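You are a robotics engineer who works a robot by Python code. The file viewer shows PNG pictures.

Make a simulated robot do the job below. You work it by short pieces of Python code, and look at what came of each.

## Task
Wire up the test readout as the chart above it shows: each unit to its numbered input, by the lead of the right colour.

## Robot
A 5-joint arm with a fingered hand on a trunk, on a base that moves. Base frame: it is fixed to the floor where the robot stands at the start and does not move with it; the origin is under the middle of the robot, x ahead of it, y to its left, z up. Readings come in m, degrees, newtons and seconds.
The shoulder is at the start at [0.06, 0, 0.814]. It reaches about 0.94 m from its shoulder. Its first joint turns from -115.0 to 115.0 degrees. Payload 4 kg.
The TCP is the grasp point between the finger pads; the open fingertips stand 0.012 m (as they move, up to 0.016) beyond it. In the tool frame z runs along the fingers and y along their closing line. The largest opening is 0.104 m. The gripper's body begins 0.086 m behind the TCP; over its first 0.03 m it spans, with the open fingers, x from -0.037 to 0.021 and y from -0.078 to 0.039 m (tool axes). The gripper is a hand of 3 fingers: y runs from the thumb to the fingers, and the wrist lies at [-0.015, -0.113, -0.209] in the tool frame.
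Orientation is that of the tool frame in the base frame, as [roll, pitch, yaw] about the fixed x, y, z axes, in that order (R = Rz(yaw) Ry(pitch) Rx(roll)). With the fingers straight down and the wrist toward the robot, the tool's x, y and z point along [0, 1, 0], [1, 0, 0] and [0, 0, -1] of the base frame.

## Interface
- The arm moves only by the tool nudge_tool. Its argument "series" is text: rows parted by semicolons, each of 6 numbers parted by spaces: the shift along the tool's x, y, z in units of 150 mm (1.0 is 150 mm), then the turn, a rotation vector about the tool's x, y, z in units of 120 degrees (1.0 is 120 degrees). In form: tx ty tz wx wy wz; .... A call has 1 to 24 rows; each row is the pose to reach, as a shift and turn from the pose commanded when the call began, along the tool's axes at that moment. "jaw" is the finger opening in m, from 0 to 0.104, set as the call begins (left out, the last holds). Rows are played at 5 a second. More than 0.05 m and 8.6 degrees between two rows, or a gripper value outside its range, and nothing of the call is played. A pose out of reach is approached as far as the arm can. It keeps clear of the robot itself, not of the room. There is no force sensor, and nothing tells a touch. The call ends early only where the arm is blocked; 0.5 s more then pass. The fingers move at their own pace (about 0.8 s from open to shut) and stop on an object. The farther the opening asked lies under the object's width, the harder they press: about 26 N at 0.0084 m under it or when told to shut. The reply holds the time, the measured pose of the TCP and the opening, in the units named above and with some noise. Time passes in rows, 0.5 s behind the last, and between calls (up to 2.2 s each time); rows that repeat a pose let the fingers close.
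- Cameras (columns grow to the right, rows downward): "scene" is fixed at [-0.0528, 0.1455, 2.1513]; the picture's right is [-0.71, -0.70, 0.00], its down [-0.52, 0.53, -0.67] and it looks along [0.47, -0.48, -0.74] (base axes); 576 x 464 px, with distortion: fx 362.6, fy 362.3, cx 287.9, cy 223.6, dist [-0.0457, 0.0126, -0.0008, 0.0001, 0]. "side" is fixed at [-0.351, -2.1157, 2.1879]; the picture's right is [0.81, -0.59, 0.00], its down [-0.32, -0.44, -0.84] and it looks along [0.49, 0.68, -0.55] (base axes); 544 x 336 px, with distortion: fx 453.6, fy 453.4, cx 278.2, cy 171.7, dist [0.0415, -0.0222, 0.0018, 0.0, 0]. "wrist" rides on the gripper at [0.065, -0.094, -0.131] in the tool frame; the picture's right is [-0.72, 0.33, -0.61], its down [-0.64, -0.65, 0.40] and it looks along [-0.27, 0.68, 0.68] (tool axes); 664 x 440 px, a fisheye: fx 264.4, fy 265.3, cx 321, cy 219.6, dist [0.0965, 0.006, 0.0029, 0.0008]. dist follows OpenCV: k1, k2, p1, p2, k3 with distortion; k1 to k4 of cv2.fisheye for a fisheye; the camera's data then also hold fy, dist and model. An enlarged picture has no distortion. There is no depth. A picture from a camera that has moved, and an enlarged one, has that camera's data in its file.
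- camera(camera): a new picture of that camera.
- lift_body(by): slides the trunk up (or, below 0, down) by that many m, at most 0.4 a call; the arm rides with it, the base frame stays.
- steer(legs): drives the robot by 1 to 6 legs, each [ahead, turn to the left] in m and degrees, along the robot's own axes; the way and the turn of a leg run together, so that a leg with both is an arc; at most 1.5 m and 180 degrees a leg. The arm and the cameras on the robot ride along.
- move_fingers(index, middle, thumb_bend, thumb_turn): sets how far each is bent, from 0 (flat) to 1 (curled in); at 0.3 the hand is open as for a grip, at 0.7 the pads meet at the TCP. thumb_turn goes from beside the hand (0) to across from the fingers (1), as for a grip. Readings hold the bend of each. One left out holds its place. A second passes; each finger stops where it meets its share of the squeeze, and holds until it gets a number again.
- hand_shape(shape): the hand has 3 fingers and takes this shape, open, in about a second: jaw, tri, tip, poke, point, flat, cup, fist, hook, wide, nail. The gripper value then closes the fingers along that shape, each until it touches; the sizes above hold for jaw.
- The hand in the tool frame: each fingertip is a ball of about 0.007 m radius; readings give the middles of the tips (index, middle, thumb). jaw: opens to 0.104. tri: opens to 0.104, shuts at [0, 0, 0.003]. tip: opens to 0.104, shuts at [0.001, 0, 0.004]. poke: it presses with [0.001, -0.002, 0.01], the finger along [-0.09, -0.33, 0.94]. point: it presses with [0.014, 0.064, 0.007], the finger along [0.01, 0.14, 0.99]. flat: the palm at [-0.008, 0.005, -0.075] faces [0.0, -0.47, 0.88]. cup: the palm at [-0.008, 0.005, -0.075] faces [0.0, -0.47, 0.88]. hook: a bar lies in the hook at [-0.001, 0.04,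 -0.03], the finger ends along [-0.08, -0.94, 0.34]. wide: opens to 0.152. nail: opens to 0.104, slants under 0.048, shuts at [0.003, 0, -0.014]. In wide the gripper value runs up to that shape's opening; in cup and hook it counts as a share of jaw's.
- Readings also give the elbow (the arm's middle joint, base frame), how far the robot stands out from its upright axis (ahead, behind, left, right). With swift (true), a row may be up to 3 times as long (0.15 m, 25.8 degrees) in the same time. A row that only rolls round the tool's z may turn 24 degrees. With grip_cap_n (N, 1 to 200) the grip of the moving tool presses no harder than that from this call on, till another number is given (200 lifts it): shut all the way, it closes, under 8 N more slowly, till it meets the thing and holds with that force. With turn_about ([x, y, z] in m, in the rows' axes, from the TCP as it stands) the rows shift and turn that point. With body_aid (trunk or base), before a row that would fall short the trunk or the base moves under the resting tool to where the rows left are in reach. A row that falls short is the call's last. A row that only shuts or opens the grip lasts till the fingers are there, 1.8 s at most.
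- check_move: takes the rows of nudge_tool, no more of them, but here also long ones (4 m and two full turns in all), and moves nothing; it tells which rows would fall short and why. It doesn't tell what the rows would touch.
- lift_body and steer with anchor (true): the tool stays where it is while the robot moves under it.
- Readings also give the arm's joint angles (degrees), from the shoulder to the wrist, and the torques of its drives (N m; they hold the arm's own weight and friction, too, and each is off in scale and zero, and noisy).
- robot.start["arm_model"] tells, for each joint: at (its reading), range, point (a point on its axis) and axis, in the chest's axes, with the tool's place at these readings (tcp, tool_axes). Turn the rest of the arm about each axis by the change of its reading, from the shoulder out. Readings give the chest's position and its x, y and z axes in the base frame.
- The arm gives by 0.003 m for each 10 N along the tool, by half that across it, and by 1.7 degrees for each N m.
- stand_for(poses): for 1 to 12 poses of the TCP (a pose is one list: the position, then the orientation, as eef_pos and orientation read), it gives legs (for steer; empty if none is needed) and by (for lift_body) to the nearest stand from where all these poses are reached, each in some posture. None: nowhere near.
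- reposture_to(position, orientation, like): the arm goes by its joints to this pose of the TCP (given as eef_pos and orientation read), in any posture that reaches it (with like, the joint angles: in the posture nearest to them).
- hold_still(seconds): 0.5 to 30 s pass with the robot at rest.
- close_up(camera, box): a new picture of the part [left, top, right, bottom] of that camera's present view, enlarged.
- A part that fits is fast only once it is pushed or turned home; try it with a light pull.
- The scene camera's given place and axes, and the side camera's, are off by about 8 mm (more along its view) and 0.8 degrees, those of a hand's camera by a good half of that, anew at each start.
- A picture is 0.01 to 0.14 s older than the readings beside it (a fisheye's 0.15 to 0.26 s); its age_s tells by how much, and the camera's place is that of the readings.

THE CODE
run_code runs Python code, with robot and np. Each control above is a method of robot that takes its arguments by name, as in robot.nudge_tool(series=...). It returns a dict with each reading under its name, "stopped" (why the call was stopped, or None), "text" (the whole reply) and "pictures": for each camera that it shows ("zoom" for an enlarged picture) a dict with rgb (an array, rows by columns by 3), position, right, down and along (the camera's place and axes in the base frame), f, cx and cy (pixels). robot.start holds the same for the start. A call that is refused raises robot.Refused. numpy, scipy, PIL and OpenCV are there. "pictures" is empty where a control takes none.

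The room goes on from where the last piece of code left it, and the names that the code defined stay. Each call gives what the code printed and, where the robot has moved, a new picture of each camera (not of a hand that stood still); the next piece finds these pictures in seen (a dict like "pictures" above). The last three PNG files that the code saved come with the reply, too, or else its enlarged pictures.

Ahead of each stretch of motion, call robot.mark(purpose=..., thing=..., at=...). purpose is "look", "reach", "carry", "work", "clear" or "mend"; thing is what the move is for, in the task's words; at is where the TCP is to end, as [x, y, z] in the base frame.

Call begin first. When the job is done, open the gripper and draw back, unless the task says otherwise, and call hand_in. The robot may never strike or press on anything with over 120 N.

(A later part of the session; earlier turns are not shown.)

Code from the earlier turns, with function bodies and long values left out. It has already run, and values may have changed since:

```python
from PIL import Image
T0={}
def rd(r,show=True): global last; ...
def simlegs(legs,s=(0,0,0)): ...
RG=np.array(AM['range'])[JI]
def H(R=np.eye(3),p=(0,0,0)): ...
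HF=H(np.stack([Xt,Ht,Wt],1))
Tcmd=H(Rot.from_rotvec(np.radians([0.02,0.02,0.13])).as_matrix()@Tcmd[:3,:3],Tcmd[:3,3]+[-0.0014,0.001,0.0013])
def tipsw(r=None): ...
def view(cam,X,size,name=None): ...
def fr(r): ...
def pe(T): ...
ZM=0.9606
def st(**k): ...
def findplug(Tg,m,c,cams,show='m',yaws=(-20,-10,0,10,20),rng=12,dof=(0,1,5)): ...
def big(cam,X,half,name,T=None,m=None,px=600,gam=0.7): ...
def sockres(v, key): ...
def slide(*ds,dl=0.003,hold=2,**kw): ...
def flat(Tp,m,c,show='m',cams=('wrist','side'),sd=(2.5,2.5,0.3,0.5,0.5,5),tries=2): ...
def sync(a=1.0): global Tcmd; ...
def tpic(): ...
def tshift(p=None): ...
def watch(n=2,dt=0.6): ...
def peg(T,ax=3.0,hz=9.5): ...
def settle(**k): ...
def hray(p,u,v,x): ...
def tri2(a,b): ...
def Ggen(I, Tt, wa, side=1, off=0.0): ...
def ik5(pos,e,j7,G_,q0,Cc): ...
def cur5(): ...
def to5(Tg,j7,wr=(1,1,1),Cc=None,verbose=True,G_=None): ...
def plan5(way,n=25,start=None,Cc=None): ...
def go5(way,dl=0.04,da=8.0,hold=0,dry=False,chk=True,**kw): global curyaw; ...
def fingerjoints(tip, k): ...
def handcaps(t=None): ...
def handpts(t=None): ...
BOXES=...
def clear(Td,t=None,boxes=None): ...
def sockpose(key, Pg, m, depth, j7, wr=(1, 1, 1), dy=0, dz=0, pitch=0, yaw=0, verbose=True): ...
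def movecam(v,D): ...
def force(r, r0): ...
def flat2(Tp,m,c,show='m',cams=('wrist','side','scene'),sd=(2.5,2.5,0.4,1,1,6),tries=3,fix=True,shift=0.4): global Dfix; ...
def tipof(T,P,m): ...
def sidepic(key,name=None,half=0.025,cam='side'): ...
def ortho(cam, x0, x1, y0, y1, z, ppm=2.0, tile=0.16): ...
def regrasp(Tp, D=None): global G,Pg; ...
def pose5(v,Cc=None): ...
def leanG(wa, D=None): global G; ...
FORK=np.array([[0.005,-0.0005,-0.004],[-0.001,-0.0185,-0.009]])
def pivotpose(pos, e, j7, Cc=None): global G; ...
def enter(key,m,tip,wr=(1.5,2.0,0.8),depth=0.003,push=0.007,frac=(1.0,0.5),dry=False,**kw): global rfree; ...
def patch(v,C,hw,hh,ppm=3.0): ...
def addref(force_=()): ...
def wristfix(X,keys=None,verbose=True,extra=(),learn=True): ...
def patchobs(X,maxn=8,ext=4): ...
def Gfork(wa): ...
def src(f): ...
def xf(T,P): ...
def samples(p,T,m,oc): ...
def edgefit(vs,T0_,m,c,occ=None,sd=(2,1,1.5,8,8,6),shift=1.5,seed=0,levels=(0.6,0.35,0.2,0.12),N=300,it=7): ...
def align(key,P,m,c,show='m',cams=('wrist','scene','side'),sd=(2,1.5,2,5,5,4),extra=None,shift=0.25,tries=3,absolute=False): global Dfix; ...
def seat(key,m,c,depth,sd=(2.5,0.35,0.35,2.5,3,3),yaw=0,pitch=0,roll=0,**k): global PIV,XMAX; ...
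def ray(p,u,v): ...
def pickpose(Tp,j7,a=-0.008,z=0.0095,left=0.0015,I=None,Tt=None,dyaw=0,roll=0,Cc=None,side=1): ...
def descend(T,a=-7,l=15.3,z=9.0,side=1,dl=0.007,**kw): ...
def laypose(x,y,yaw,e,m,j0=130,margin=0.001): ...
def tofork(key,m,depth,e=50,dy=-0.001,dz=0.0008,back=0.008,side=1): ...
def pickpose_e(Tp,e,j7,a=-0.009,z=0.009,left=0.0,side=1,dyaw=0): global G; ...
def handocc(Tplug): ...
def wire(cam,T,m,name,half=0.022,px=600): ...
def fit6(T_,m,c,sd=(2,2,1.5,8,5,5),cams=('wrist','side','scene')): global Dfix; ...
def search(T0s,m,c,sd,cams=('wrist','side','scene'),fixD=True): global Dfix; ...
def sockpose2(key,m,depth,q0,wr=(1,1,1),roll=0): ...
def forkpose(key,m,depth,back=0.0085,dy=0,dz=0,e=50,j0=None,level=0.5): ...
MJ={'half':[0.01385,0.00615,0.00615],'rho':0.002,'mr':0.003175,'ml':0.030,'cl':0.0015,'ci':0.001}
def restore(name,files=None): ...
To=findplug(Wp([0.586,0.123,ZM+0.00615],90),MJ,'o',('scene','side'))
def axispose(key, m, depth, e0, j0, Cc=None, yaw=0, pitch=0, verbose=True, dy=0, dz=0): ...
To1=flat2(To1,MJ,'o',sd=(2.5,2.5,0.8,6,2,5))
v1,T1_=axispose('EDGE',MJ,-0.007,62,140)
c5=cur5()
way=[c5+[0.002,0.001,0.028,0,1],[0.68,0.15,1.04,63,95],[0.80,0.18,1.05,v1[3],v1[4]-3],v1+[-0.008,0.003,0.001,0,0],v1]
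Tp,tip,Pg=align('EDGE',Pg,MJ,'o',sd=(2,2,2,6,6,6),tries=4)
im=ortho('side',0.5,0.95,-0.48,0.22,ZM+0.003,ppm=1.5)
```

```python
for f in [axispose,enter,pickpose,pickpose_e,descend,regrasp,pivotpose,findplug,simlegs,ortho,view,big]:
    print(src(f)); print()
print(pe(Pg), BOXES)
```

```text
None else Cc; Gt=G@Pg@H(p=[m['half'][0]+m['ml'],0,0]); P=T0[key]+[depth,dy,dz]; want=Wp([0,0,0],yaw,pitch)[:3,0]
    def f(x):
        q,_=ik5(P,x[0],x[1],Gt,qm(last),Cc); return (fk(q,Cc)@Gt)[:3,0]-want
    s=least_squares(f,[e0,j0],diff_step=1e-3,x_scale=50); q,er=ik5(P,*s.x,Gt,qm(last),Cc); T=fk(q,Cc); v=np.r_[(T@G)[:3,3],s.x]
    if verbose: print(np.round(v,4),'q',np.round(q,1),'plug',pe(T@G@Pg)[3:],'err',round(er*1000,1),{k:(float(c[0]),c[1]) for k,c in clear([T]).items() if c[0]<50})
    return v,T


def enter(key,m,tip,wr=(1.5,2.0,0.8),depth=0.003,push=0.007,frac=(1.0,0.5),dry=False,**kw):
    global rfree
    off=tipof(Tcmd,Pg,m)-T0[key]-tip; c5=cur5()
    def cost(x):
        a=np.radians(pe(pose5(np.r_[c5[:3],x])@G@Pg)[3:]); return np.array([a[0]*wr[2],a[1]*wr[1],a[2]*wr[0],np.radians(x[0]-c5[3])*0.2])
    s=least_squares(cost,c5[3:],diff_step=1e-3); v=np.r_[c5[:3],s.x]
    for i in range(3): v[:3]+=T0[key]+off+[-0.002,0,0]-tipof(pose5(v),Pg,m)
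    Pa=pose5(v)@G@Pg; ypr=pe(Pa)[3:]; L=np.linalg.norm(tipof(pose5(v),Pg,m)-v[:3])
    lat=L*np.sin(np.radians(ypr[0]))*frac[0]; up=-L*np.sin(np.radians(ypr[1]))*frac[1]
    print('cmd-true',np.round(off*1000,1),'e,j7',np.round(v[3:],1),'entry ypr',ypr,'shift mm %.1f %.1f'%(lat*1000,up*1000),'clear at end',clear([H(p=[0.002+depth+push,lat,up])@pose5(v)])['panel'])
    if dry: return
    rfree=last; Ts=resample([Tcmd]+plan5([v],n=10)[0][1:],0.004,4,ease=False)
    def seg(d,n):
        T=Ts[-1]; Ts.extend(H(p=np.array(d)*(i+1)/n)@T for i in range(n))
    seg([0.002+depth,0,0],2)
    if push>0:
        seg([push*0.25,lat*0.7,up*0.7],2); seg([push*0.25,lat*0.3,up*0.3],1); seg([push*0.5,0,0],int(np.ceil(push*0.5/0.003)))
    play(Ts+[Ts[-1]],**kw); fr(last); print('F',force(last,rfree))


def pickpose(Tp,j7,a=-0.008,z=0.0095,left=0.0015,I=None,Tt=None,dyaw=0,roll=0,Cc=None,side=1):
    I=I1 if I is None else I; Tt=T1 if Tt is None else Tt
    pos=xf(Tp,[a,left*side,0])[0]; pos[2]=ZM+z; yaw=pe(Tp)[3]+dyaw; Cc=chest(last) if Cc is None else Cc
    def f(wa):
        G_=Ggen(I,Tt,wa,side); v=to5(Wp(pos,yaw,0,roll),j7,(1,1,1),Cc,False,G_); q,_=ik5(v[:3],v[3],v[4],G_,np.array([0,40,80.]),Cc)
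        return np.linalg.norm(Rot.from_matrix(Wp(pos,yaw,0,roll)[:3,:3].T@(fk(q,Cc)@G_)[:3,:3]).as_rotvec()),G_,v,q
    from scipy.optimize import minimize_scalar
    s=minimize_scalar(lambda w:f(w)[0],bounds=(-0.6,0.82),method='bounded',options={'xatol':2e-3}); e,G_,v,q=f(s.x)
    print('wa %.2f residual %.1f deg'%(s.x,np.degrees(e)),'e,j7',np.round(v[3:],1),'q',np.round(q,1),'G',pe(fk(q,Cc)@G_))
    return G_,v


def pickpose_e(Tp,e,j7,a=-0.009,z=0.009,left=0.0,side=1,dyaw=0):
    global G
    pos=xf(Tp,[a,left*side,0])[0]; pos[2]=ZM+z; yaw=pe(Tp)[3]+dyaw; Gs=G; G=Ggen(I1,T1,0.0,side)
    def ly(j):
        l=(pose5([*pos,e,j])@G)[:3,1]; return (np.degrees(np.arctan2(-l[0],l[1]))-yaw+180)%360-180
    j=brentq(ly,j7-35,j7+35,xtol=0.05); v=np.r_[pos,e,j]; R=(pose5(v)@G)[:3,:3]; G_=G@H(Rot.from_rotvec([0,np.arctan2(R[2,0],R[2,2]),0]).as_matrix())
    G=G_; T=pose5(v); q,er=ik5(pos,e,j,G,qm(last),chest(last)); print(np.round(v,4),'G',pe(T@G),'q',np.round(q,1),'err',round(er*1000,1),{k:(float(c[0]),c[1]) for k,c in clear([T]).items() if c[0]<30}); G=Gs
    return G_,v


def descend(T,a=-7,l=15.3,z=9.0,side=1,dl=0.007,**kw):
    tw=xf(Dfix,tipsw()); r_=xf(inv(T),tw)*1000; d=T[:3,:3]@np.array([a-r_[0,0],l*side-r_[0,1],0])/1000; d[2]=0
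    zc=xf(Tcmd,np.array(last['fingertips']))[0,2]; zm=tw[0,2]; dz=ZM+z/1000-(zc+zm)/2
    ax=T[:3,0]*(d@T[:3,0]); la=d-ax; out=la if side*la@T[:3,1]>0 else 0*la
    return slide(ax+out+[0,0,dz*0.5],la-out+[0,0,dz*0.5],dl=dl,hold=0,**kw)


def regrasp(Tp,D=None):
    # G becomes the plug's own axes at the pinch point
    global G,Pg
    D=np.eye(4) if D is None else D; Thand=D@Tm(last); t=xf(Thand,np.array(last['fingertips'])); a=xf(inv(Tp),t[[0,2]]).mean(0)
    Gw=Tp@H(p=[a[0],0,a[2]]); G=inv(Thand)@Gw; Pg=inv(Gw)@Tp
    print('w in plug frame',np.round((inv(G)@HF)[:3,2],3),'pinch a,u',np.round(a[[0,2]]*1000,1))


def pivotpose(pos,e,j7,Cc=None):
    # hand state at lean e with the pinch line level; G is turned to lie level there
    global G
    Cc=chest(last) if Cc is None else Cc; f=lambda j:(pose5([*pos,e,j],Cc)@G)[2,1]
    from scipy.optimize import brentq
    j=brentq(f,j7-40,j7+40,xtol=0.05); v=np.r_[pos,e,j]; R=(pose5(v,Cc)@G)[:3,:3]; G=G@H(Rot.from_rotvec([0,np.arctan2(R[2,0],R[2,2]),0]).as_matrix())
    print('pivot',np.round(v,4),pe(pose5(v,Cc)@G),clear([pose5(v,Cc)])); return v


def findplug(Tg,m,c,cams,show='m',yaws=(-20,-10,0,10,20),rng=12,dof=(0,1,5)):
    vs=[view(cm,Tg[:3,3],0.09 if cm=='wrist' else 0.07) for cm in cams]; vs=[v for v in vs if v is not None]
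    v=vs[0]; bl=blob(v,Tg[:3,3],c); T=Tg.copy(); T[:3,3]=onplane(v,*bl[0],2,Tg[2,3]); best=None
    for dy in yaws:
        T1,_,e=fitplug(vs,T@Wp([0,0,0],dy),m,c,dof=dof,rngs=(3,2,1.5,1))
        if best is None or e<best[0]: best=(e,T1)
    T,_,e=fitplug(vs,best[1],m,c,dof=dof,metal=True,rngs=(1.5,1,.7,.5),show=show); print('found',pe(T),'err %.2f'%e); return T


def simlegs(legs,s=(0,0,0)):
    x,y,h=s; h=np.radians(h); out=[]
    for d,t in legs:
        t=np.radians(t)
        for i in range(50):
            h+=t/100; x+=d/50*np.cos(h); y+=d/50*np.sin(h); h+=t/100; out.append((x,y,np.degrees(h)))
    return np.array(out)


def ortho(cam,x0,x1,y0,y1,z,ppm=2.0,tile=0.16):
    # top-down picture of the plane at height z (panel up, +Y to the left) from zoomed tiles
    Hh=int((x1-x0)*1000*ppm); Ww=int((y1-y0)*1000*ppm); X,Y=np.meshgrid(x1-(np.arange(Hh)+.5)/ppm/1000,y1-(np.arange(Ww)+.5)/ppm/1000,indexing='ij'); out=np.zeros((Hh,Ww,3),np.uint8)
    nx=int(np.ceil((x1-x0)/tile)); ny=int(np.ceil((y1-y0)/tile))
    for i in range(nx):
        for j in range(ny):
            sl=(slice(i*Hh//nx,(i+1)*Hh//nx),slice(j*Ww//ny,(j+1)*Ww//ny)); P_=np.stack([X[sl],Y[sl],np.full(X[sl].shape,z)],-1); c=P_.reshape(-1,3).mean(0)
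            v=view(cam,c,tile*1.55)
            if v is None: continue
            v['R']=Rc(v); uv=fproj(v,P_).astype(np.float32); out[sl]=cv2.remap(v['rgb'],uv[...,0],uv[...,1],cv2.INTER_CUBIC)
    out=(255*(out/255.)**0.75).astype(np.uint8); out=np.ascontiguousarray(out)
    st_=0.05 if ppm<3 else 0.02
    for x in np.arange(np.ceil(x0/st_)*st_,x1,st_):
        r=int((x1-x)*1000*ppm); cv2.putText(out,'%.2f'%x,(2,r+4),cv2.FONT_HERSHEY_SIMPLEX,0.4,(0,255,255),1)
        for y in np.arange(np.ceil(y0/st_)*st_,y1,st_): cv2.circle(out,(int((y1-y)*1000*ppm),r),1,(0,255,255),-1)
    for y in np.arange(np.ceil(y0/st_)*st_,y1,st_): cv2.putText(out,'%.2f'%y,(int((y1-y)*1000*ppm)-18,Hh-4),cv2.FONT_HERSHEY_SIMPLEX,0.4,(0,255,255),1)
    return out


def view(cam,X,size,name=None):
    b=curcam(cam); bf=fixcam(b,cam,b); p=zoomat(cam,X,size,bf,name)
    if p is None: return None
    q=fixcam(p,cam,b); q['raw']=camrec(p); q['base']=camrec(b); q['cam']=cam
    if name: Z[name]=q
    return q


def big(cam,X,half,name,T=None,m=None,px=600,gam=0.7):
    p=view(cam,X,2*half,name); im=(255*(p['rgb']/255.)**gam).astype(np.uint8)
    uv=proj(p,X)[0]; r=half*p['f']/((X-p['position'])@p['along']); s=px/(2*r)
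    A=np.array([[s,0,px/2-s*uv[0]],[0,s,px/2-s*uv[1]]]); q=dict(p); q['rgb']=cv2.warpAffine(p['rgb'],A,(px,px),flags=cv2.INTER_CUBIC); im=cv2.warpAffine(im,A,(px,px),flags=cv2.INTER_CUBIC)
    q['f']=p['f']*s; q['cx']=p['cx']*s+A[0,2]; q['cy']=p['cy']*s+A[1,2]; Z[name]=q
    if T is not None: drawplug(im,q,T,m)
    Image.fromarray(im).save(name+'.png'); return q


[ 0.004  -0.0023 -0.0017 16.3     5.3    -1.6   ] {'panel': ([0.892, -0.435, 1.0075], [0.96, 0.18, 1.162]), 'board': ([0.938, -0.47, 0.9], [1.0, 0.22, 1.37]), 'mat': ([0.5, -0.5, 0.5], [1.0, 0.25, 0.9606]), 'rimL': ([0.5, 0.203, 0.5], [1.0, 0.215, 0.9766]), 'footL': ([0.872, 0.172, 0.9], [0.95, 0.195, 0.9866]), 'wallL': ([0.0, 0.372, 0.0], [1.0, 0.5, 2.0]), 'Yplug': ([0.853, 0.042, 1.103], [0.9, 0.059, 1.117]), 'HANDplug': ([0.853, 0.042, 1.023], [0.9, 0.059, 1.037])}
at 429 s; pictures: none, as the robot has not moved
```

```python
Tp,tip,Pg=align('EDGE',Pg,MJ,'o')
r=robot.camera(camera='wrist'); Image.fromarray(r['pictures']['wrist']['rgb']).save('w.png')
r=robot.camera(camera='scene'); Image.fromarray(r['pictures']['scene']['rgb']).resize((1152,928)).save('s.png')
print(cur5(), last['fingertips'], {k:v for k,v in last.items() if k not in('text','pictures')})
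```

```text
wristfix [-1.16  0.16 -0.13  0.13 -0.2  -0.06] X(-0.1,0.0) X0(0.4,0.1) Y1(0.0,-0.2)
tip-socket mm [-10.6  11.8   0.9] ypr [15.9 -6.3 36.4] score 238/492 in G [ 0.0039 -0.0023 -0.0016 16.3     5.3    -1.9   ] others []
[  0.836    0.1335   1.0311  71.9224 151.1861] [[0.0065, 0.0005, -0.002], [-0.0096, -0.0075, -0.0583], [-0.0048, -0.018, 0.0031]] {'stopped': None, 'time_s': 429.2, 'eef_pos': [0.8321, 0.1274, 1.0178], 'orientation': [-127.1, -8.5, -29.1], 'finger_gap': 0.0074, 'shape': 'fingers', 'bend': [0.74, 1.0, 0.62, 1.0], 'fingertips': [[0.0065, 0.0005, -0.002], [-0.0096, -0.0075, -0.0583], [-0.0048, -0.018, 0.0031]], 'joint angles': [-61.1, 54.2, 0.0, 66.9, 0.0, 40.9, 151.3], 'joint torques': [-0.5, -22.78, -0.23, -7.14, -0.07, -0.4, 0.0], 'elbow': [0.4741, -0.1127, 1.3822], "joints allow a turn about the tool's z of": [0.0, 0.0], 'trunk travel left (down, up)': [-0.727, 0.263], 'robot x, y, heading': [0.1692, -0.2509, -28.1], 'stands out': [0.462, 0.286, 0.667, 0.326], 'chest position': [0.1719, -0.249, 1.2131], 'chest axes': [[0.8846, -0.4663, -0.0001], [0.4663, 0.8846, -0.0004], [0.0003, 0.0003, 1.0]]}
at 429 s; pictures: m.png, w.png, s.png
```

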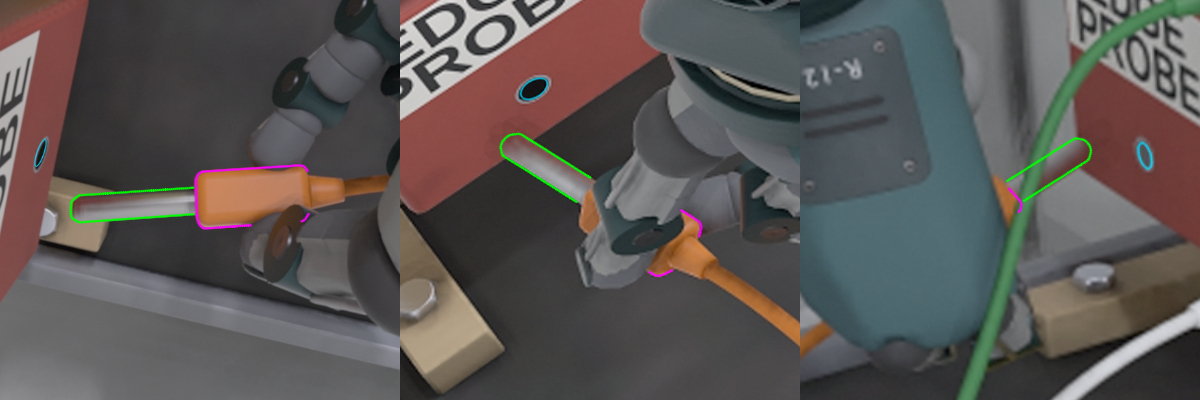

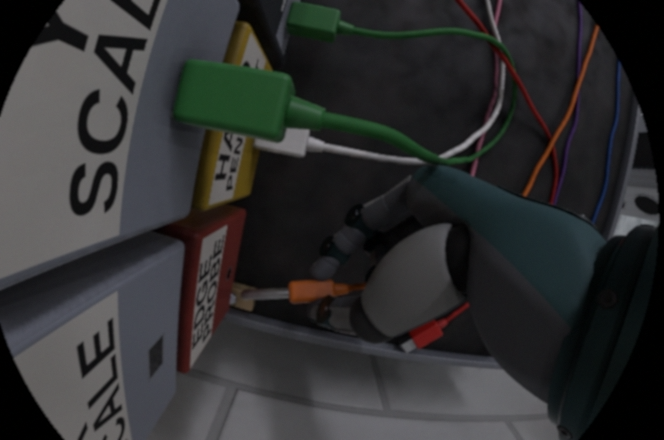

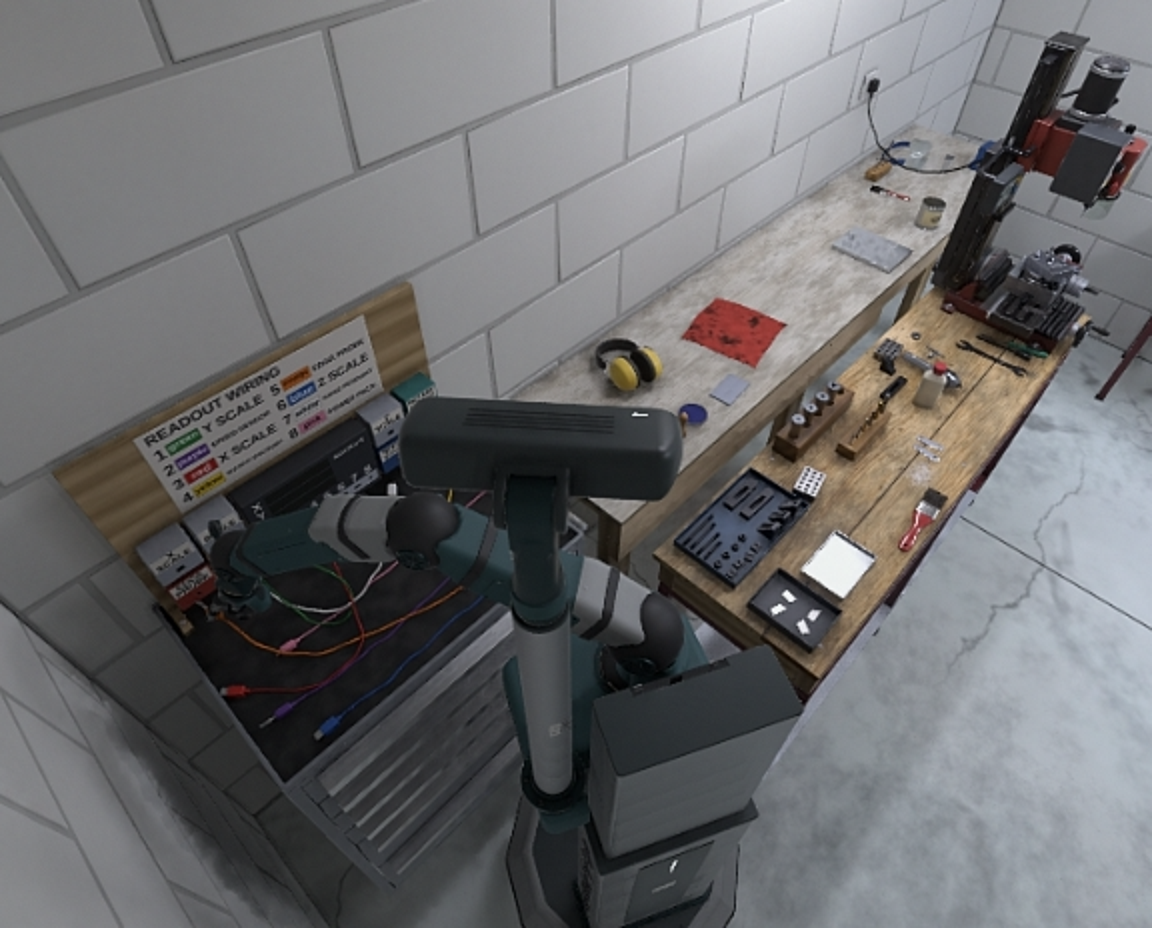

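```python
off=tipof(Tcmd,Pg,MJ)-T0['EDGE']-tip; print(off*1000)
v,T=axispose('EDGE',MJ,-0.004,72,160,dy=off[1],dz=off[2])
print(RG)
print(clear([H(p=[0.018,0,0])@T]))
go5([v],dry=True);
```

```text
[ 0.4609 -1.8487  2.5987]
[  0.8409   0.1346   1.0354  76.6014 168.6919] q [-62.1  57.   58.9  50.7 168.7] plug [-0.   0.  38.5] err 0.0 {'panel': (33.0, 'cam'), 'Yplug': (45.4, 'thumb0'), 'HANDplug': (49.3, 'idx1')}
[[-112.  112.]
 [ -18.  155.]
 [   2.  147.]
 [-115.  115.]
 [-172.  172.]]
{'panel': (np.float64(17.8), 'cam', 0), 'board': (np.float64(56.2), 'cam', 0), 'mat': (np.float64(53.7), 'idx2', 0), 'rimL': (np.float64(77.4), 'thumbtip', 0), 'footL': (np.float64(52.1), 'thumbtip', 0), 'wallL': (np.float64(221.7), 'thumbtip', 0), 'Yplug': (np.float64(31.3), 'thumb0', 0), 'HANDplug': (np.float64(36.3), 'idx1', 0)}
ok True worst mm 0.0 qmin [-62.  54.  59.  41. 151.] qmax [-61.  57.  67.  51. 169.] end [  0.8409   0.1346   1.0354 -15.8      6.6     40.2   ]
clear mm {'panel': (np.float64(32.7), 'cam', 16), 'board': (np.float64(74.2), 'cam', 21), 'mat': (np.float64(48.6), 'idx1', 0), 'rimL': (np.float64(75.5), 'thumbtip', 0), 'footL': (np.float64(58.9), 'thumbtip', 24), 'wallL': (np.float64(221.7), 'thumbtip', 24), 'Yplug': (np.float64(40.9), 'thumb0', 0), 'HANDplug': (np.float64(37.6), 'idx1', 0)}
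at 429 s; pictures: none, as the robot has not moved
```

```python
robot.mark(purpose='carry',thing='orange lead plug to EDGE PROBE',at=[float(x) for x in T[:3,3]])
go5([v],dl=0.01,da=4,hold=1)
Tp,tip,Pg=align('EDGE',Pg,MJ,'o')
```

```text
clear mm {'panel': (np.float64(32.7), 'cam', 16), 'board': (np.float64(74.2), 'cam', 21), 'mat': (np.float64(48.6), 'idx1', 0), 'rimL': (np.float64(75.5), 'thumbtip', 0), 'footL': (np.float64(58.9), 'thumbtip', 24), 'wallL': (np.float64(221.7), 'thumbtip', 24), 'Yplug': (np.float64(40.9), 'thumb0', 0), 'HANDplug': (np.float64(37.6), 'idx1', 0)}
t 430.9 meas-cmd mm [ 0.3  0.9 -2.4] deg [-0.16  0.17  0.06] q [-62.2  57.4  58.4  51.  168.6] tau [ -0.38 -22.63  -7.17  -0.35  -0.02] chest z 1.2131
wristfix [-0.64 -0.48  0.36  0.25 -0.09 -0.09] X(-0.0,0.1) Y1(0.1,-0.3)
tip-socket mm [-4.5  0.9  0.4] ypr [ 0.4 -0.4 38.7] score 217/497 in G [ 0.0032 -0.0012 -0.0032 16.9     5.2    -1.7   ] others []
at 431 s; pictures: scene, wrist, side, m.png
```

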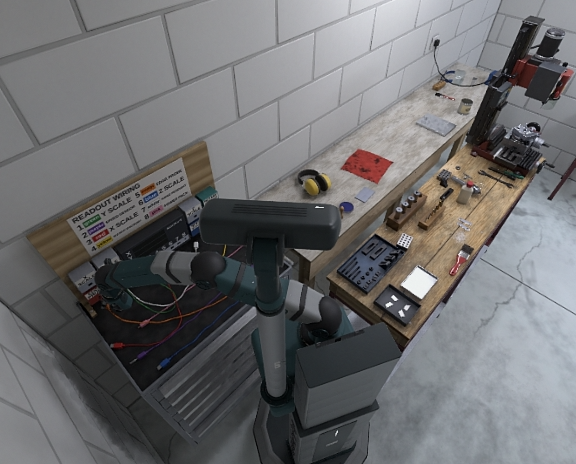

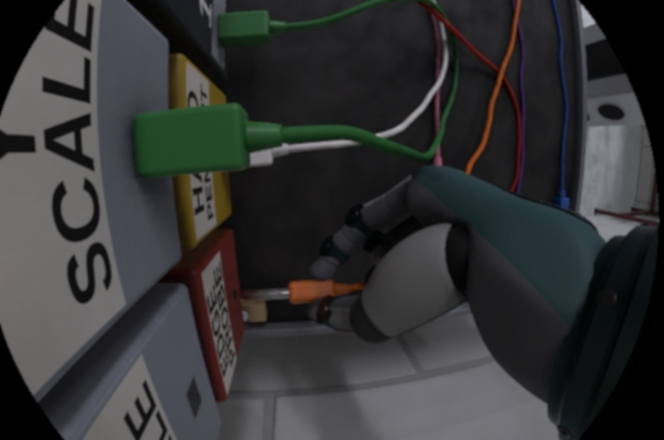

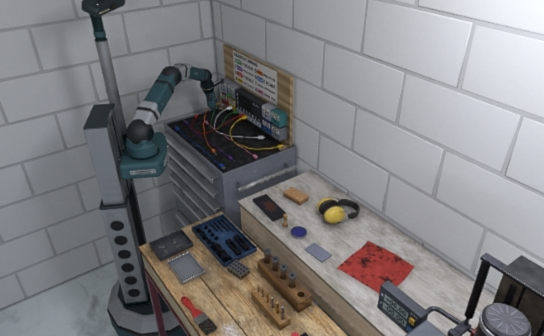

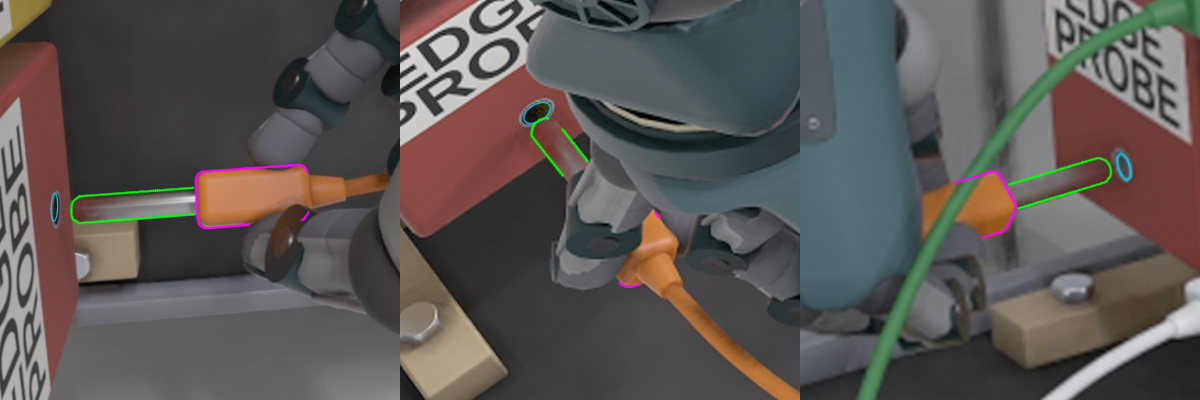

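```python
robot.mark(purpose='work',thing='push orange lead plug into EDGE PROBE',at=[float(x) for x in Tcmd[:3,3]+[0.02,0,0]])
rfree=last
slide([0.002,-0.0008,-0.0003],[0.0105,0,0],dl=0.0027,hold=1); fr(last); print('F',force(last,rfree))
Tp,tip,Pg2=seat('EDGE',MJ,'o',0.008,roll=38)
```

```text
t 432.1 meas-cmd mm [ 1.1  0.4 -1.4] deg [-0.3   0.02  0.06] q [-61.5  59.7  54.2  52.9 168. ] tau [ -0.46 -23.51  -7.16  -0.34   0.01] chest z 1.2131
432.1 [0.74, 1.0, 0.62, 1.0] 0.0074 [[6.5, 1.6, -1.3], [-9.6, 29.1, -51.1], [-5.7, -16.9, -8.3]] None
F [ 0.4  0.3 -0.8]
no panel features seen
tip-socket mm [ 8.5 -0.5  0. ] ypr [ 0.3 -1.2 38.4] score 163/363 in G [ 0.0026 -0.0028 -0.0038 17.3     4.5    -1.6   ] others []
 tips in plug frame [[-6.7, -11.4, 4.1], [-45.4, 3.9, 46.0], [-3.9, 11.2, -0.6]] (np.float64(20.4), 'cam', 0)
at 432 s; pictures: scene, wrist, side, m.png
```

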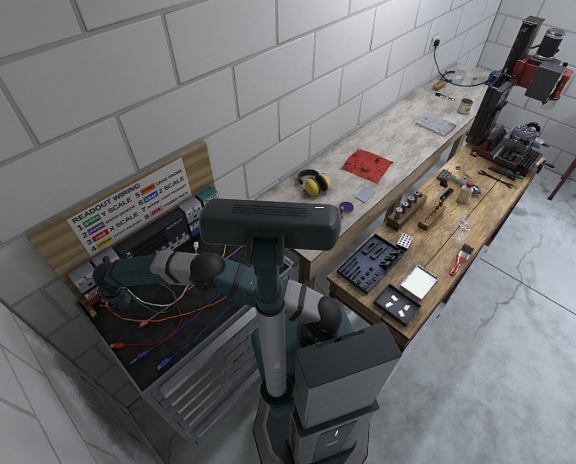

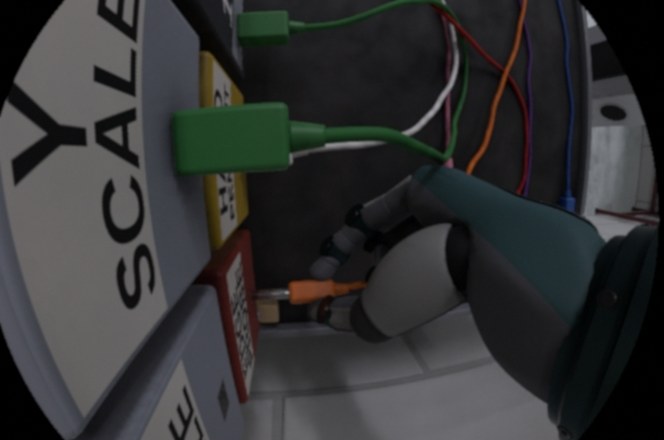

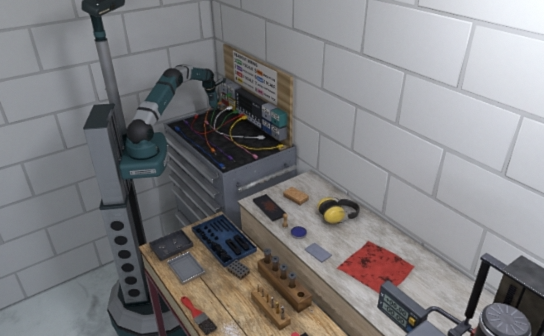

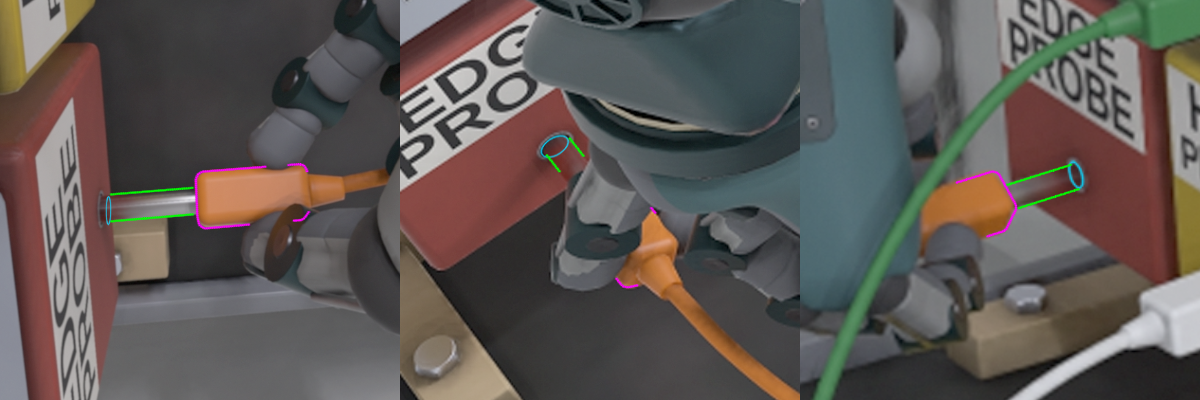

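```python
print(clear([H(p=[0.011,0,0])@Tcmd]))
slide([0.011,0,-0.0004],dl=0.0037,hold=1); fr(last); print('F',force(last,rfree))
Tp,tip,Pg2=seat('EDGE',MJ,'o',0.019,roll=38)
```

```text
{'panel': (np.float64(13.6), 'cam', 0), 'board': (np.float64(50.7), 'cam', 0), 'mat': (np.float64(53.4), 'idx2', 0), 'rimL': (np.float64(77.1), 'thumbtip', 0), 'footL': (np.float64(50.7), 'thumbtip', 0), 'wallL': (np.float64(221.4), 'thumbtip', 0), 'Yplug': (np.float64(26.6), 'thumb0', 0), 'HANDplug': (np.float64(31.8), 'idx1', 0)}
t 433.3 meas-cmd mm [-1.2  1.4  0.3] deg [-0.44  0.02  0.15] q [-61.1  61.9  50.   55.  167.5] tau [  1.74 -24.16  -8.1   -1.1    0.1 ] chest z 1.2152
433.3 [0.74, 1.0, 0.62, 1.0] 0.0073 [[6.5, 1.6, -1.3], [-9.6, 29.1, -51.1], [-6.4, -15.3, -10.0]] None
F [-4.2  0.6 -0.6]
no panel features seen
tip-socket mm [17.5 -0.1  0.3] ypr [ 0.9 -2.2 37. ] score 111/277 in G [ 0.0035 -0.0045 -0.0044 18.3     4.1    -2.7   ] others []
 tips in plug frame [[-7.1, -9.5, 4.7], [-45.3, 5.6, 47.2], [-5.8, 13.3, 1.9]] (np.float64(14.5), 'cam', 0)
at 433 s; pictures: scene, wrist, side, m.png
```

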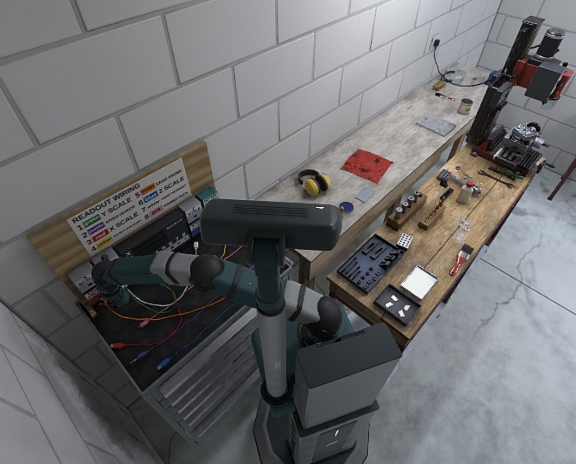

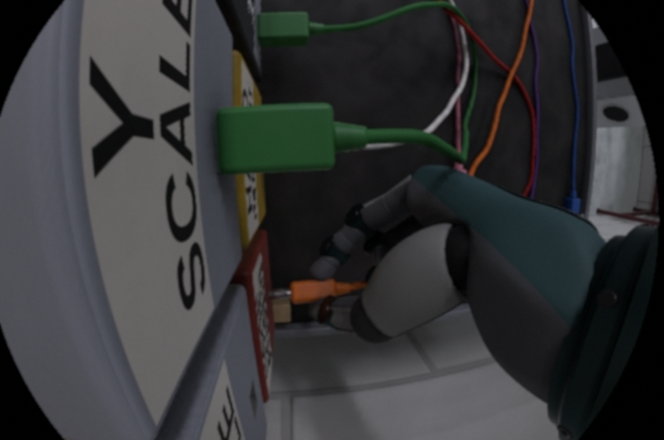

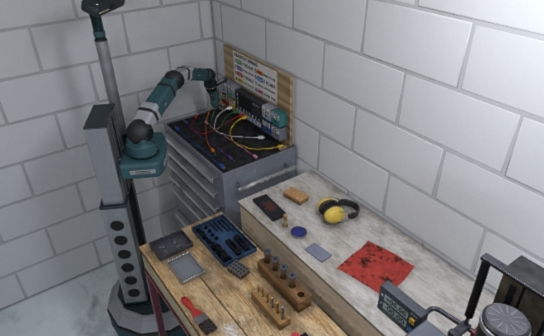

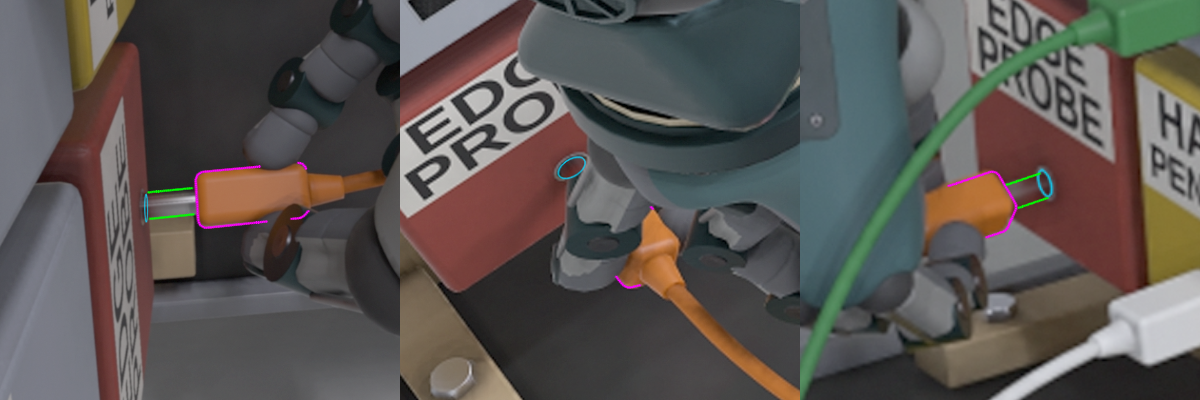

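```python
print(FORK, HF)
BOXES['EDGEplug']=([0.892-0.0125-0.028-0.012,0.135-0.007,1.023],[0.9,0.135+0.007,1.037])
vf=forkpose('EDGE',MJ,0.0175,back=0.008,dy=-0.0005,dz=-0.001,e=50,j0=-45)
c5=cur5(); print(c5,vf)
way=[c5+[-0.02,0,0.028,-2,-3],[0.80,0.14,1.085,66,110],[0.79,0.14,1.085,58,20],vf+[-0.012,0,0.03,0,6],vf]
Td=go5(way,dry=True)
for T in Td[::12]: print(np.round(xf(T,[0.065,-0.094,-0.131])[0],3),np.round(xf(T,np.array(last['fingertips'])),3).tolist())
```

```text
[[ 0.005  -0.0005 -0.004 ]
 [-0.001  -0.0185 -0.009 ]] [[ 1.      0.      0.      0.    ]
 [-0.      0.7986  0.6018  0.    ]
 [-0.     -0.6018  0.7986  0.    ]
 [ 0.      0.      0.      1.    ]]
fork tips from rear face [[-8.6, 9.2, -0.0], [-7.4, -10.2, -2.0]] j7 -43 (np.float64(19.4), 'mid1', 0)
[  0.8644   0.1338   1.0347  76.6391 167.6262] [  0.8432   0.1318   1.0286  50.     -43.    ]
ok True worst mm 0.0 qmin [-63.  45.  50.  21. -43.] qmax [-60.  62.  76.  55. 168.] end [   0.8432    0.1318    1.0286 -177.6      51.3       8.6   ]
clear mm {'panel': (np.float64(13.8), 'cam', 0), 'board': (np.float64(51.2), 'cam', 0), 'mat': (np.float64(53.1), 'idx2', 0), 'rimL': (np.float64(64.3), 'idx2', 124), 'footL': (np.float64(48.4), 'idxtip', 124), 'wallL': (np.float64(168.7), 'palm', 124), 'Yplug': (np.float64(12.5), 'idx1', 51), 'HANDplug': (np.float64(31.8), 'idx1', 0), 'EDGEplug': (np.float64(-7.7), 'thumbtip', 0)}
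[0.869 0.059 1.184] [[0.86, 0.122, 1.026], [0.82, 0.108, 1.067], [0.861, 0.142, 1.037]]
[0.833 0.063 1.224] [[0.826, 0.122, 1.064], [0.786, 0.099, 1.102], [0.82, 0.142, 1.076]]
[0.819 0.081 1.239] [[0.813, 0.126, 1.075], [0.78, 0.092, 1.11], [0.8, 0.143, 1.083]]
[0.808 0.103 1.247] [[0.81, 0.13, 1.079], [0.785, 0.089, 1.115], [0.791, 0.141, 1.084]]
[0.794 0.123 1.251] [[0.809, 0.133, 1.082], [0.794, 0.09, 1.119], [0.787, 0.138, 1.083]]
[0.775 0.14  1.251] [[0.808, 0.137, 1.084], [0.802, 0.096, 1.126], [0.785, 0.135, 1.083]]
[0.751 0.153 1.246] [[0.806, 0.142, 1.086], [0.808, 0.106, 1.132], [0.785, 0.133, 1.083]]
[0.725 0.157 1.238] [[0.804, 0.147, 1.087], [0.809, 0.119, 1.139], [0.787, 0.131, 1.083]]
[0.702 0.15  1.222] [[0.804, 0.15, 1.086], [0.809, 0.131, 1.142], [0.794, 0.129, 1.083]]
[0.692 0.132 1.195] [[0.814, 0.149, 1.078], [0.814, 0.138, 1.136], [0.812, 0.126, 1.077]]
[0.7   0.113 1.16 ] [[0.832, 0.147, 1.059], [0.824, 0.146, 1.118], [0.836, 0.125, 1.062]]
at 433 s; pictures: none, as the robot has not moved
```

```python
st(index=0.71,thumb_bend=0.50)
Tp,tip,Pg2=seat('EDGE',MJ,'o',0.0175,roll=38)
```

```text
434.5 [0.71, 1.0, 0.57, 1.0] 0.024 [[5.5, 1.9, 3.7], [-9.6, 29.1, -51.1], [-5.1, -28.7, -18.4]] None
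    [ -0.44 -23.61  -7.47  -0.22   0.02]
wristfix [-0.53 -0.13 -0.26  0.03 -0.05 -0.03] Y1(0.1,-0.0)
tip-socket mm [16.6  0.4  0.2] ypr [ 0.9 -0.4 39.4] score 196/409 in G [ 0.0012 -0.0031 -0.0025 17.1     5.5    -0.7   ] others []
 tips in plug frame [[-5.1, -13.7, -1.5], [-44.6, 4.4, 44.0], [4.4, 23.9, 3.5]] (np.float64(12.5), 'cam', 0)
at 434 s; pictures: scene, wrist, side, m.png
```

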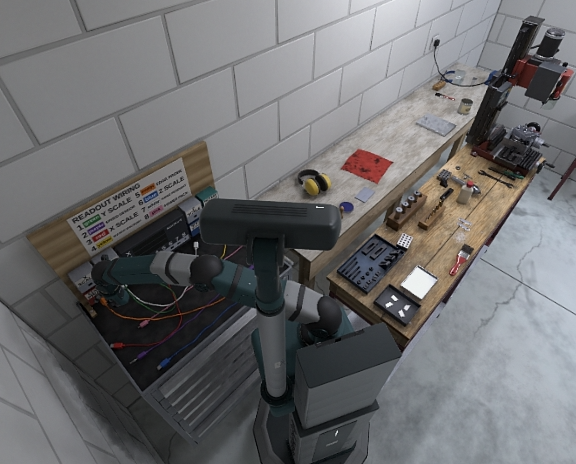

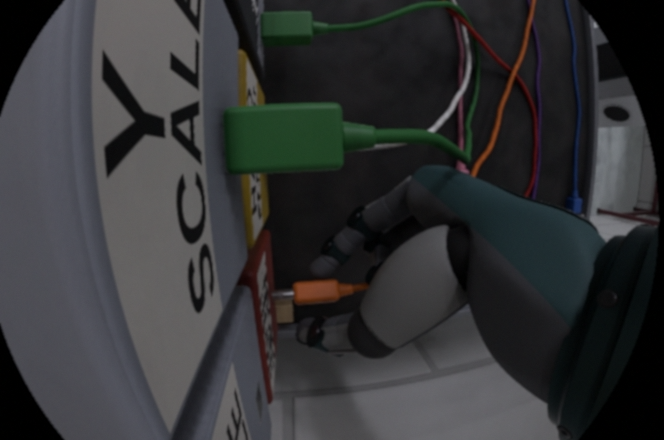

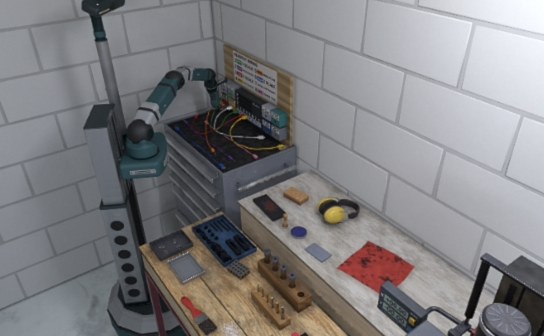

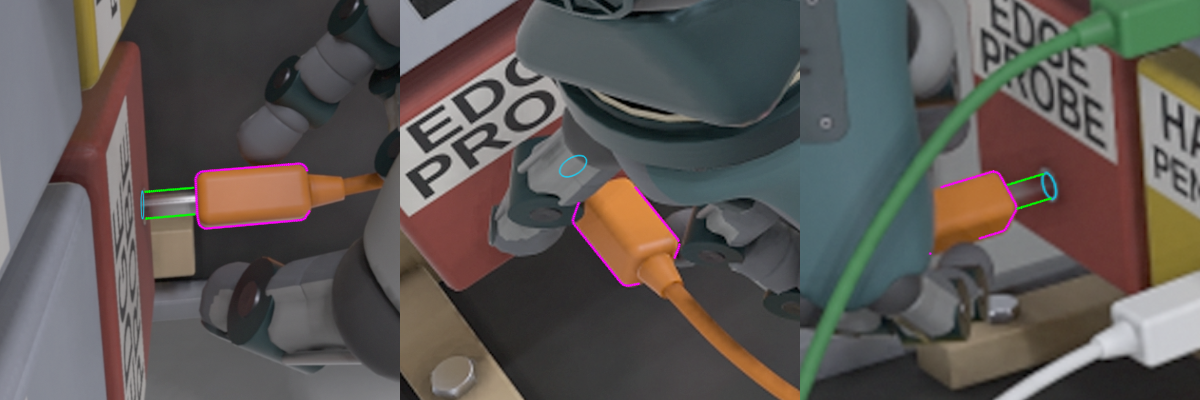

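```python
vf=forkpose('EDGE',MJ,0.0166,back=0.008,dy=-0.0005,dz=-0.001,e=50,j0=-45)
c5=cur5()
way=[c5+[-0.008,-0.003,0.010,-1,0],c5+[-0.028,-0.001,0.035,-4,-8],[0.80,0.145,1.085,66,110],[0.79,0.142,1.085,58,20],vf+[-0.012,0,0.03,0,6],vf]
Td=go5(way,dry=True)
robot.mark(purpose='reach',thing='rear of the orange lead plug in EDGE PROBE',at=[float(x) for x in Td[-1][:3,3]])
go5(way,dl=0.03,da=8,chk=False,hold=1)
Tp,tip,Pg2=seat('EDGE',MJ,'o',0.0166,roll=39)
print('tips rel. socket',np.round((xf(Dfix,tipsw())-T0['EDGE'])*1000,1).tolist())
```

```text
fork tips from rear face [[-8.6, 9.2, -0.0], [-7.4, -10.2, -2.0]] j7 -43 (np.float64(20.2), 'mid1', 0)
ok True worst mm 0.0 qmin [-63.  45.  50.  21. -43.] qmax [-60.  62.  76.  55. 167.] end [   0.8423    0.1319    1.0286 -177.7      51.3       8.6   ]
clear mm {'panel': (np.float64(13.8), 'cam', 0), 'board': (np.float64(51.2), 'cam', 0), 'mat': (np.float64(50.1), 'idx2', 0), 'rimL': (np.float64(61.9), 'idx2', 149), 'footL': (np.float64(44.4), 'idxtip', 149), 'wallL': (np.float64(168.7), 'palm', 149), 'Yplug': (np.float64(14.2), 'palm', 63), 'HANDplug': (np.float64(31.8), 'idx1', 0), 'EDGEplug': (np.float64(-1.7), 'idxtip', 0)}
clear mm {'panel': (np.float64(13.8), 'cam', 0), 'board': (np.float64(51.2), 'cam', 0), 'mat': (np.float64(50.1), 'idx2', 0), 'rimL': (np.float64(61.9), 'idx2', 149), 'footL': (np.float64(44.4), 'idxtip', 149), 'wallL': (np.float64(168.7), 'palm', 149), 'Yplug': (np.float64(14.2), 'palm', 63), 'HANDplug': (np.float64(31.8), 'idx1', 0), 'EDGEplug': (np.float64(-1.7), 'idxtip', 0)}
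t 441.0 meas-cmd mm [ 1.6  2.  -0.8] deg [ 0.05  0.19 -0.16] q [-62.9  56.3  62.8  21.  -42.7] tau [ -0.09 -22.71  -7.6   -0.6    0.07] chest z 1.2146
wristfix [-0.05 -1.19  0.49 -0.   -0.01 -0.03] HAND1(0.0,0.1)
tip-socket mm [16.2  0.   0. ] ypr [ 1.3  0.1 35.1] score 88/213 in G [  -0.014    -0.0026   -0.0149 -170.6      50.5      47.8   ] others []
 tips in plug frame [[-16.7, 11.3, -14.7], [-30.4, 45.4, 36.6], [-22.1, -16.6, 13.9]] (np.float64(27.4), 'mid1', 0)
tips rel. socket [[-44.7, 16.3, -5.4], [-58.3, 14.4, 56.1], [-49.2, -23.1, 1.9]]
at 441 s; pictures: scene, wrist, side, m.png
```

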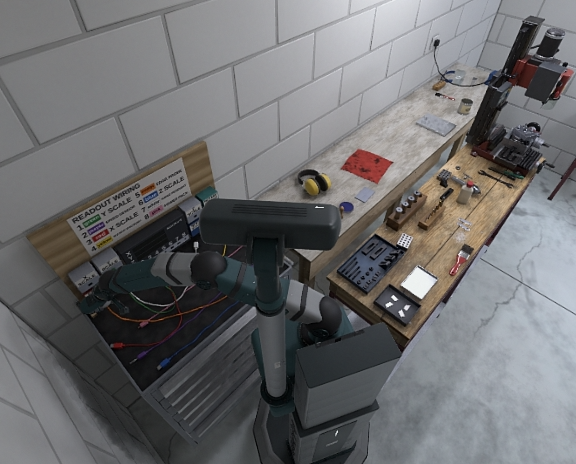

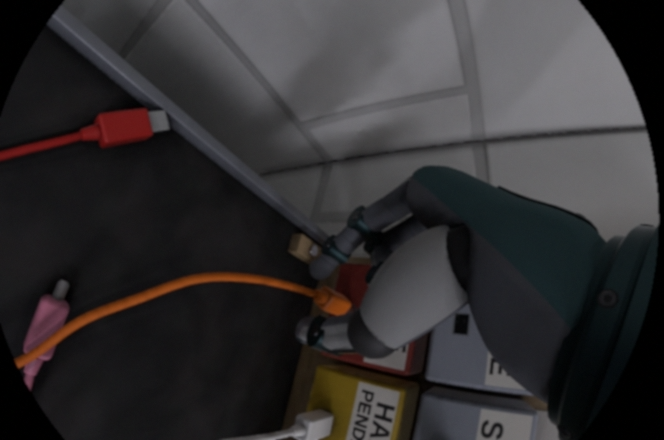

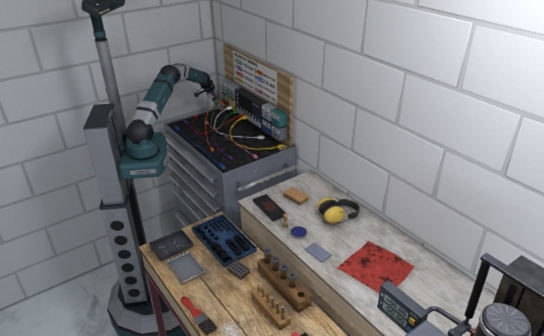

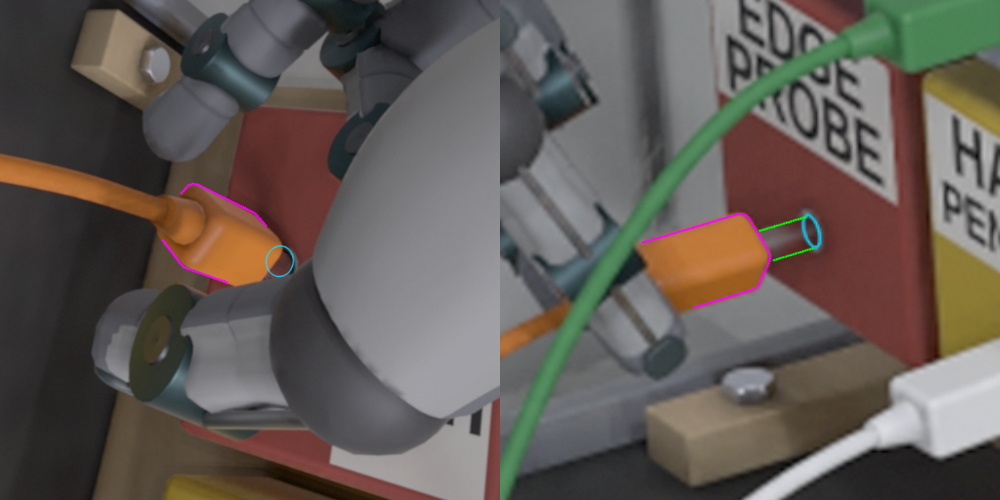

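```python
robot.mark(purpose='work',thing='press orange lead plug home in EDGE PROBE',at=[float(x) for x in Tcmd[:3,3]+[0.016,0,0]])
slide([0,0.0003,-0.0003],hold=0,grip_cap_n=18)
st(index=0.76,thumb_bend=0.67)
Tp,tip,Pg2=seat('EDGE',MJ,'o',0.0164,roll=37)
def trel(key): print('tips rel. socket',np.round((xf(Dfix,tipsw())-T0[key])*1000,1).tolist())
trel('EDGE')
```

```text
t 441.2 meas-cmd mm [ 1.4  1.6 -0.5] deg [ 0.05  0.19 -0.16] q [-62.9  56.2  62.9  21.  -42.6] tau [ -0.5  -23.37  -7.3   -0.73   0.13] chest z 1.2146
442.5 [0.74, 1.0, 0.69, 1.0] 0.0005 [[4.6, -0.1, -3.4], [-9.6, 29.1, -51.1], [-1.6, -13.9, -5.8]] None
    [ -2.6  -23.83  -9.2   -1.84   0.12]
wristfix [-0.46 -0.71 -1.16  0.07  0.01 -0.04] HAND1(-0.1,0.0)
tip-socket mm [16.9 -0.2  0.1] ypr [-1.6 -0.2 35.8] score 70/180 in G [  -0.0182   -0.0072   -0.0152 -175.1      50.7      44.9   ] others []
 tips in plug frame [[-23.2, 3.5, -6.1], [-33.8, 39.4, 37.8], [-19.8, -9.8, 0.9]] (np.float64(29.4), 'mid1', 0)
tips rel. socket [[-49.9, 8.1, -3.0], [-60.7, 11.8, 53.5], [-47.0, -6.9, -5.1]]
at 442 s; pictures: scene, wrist, side, m.png
```

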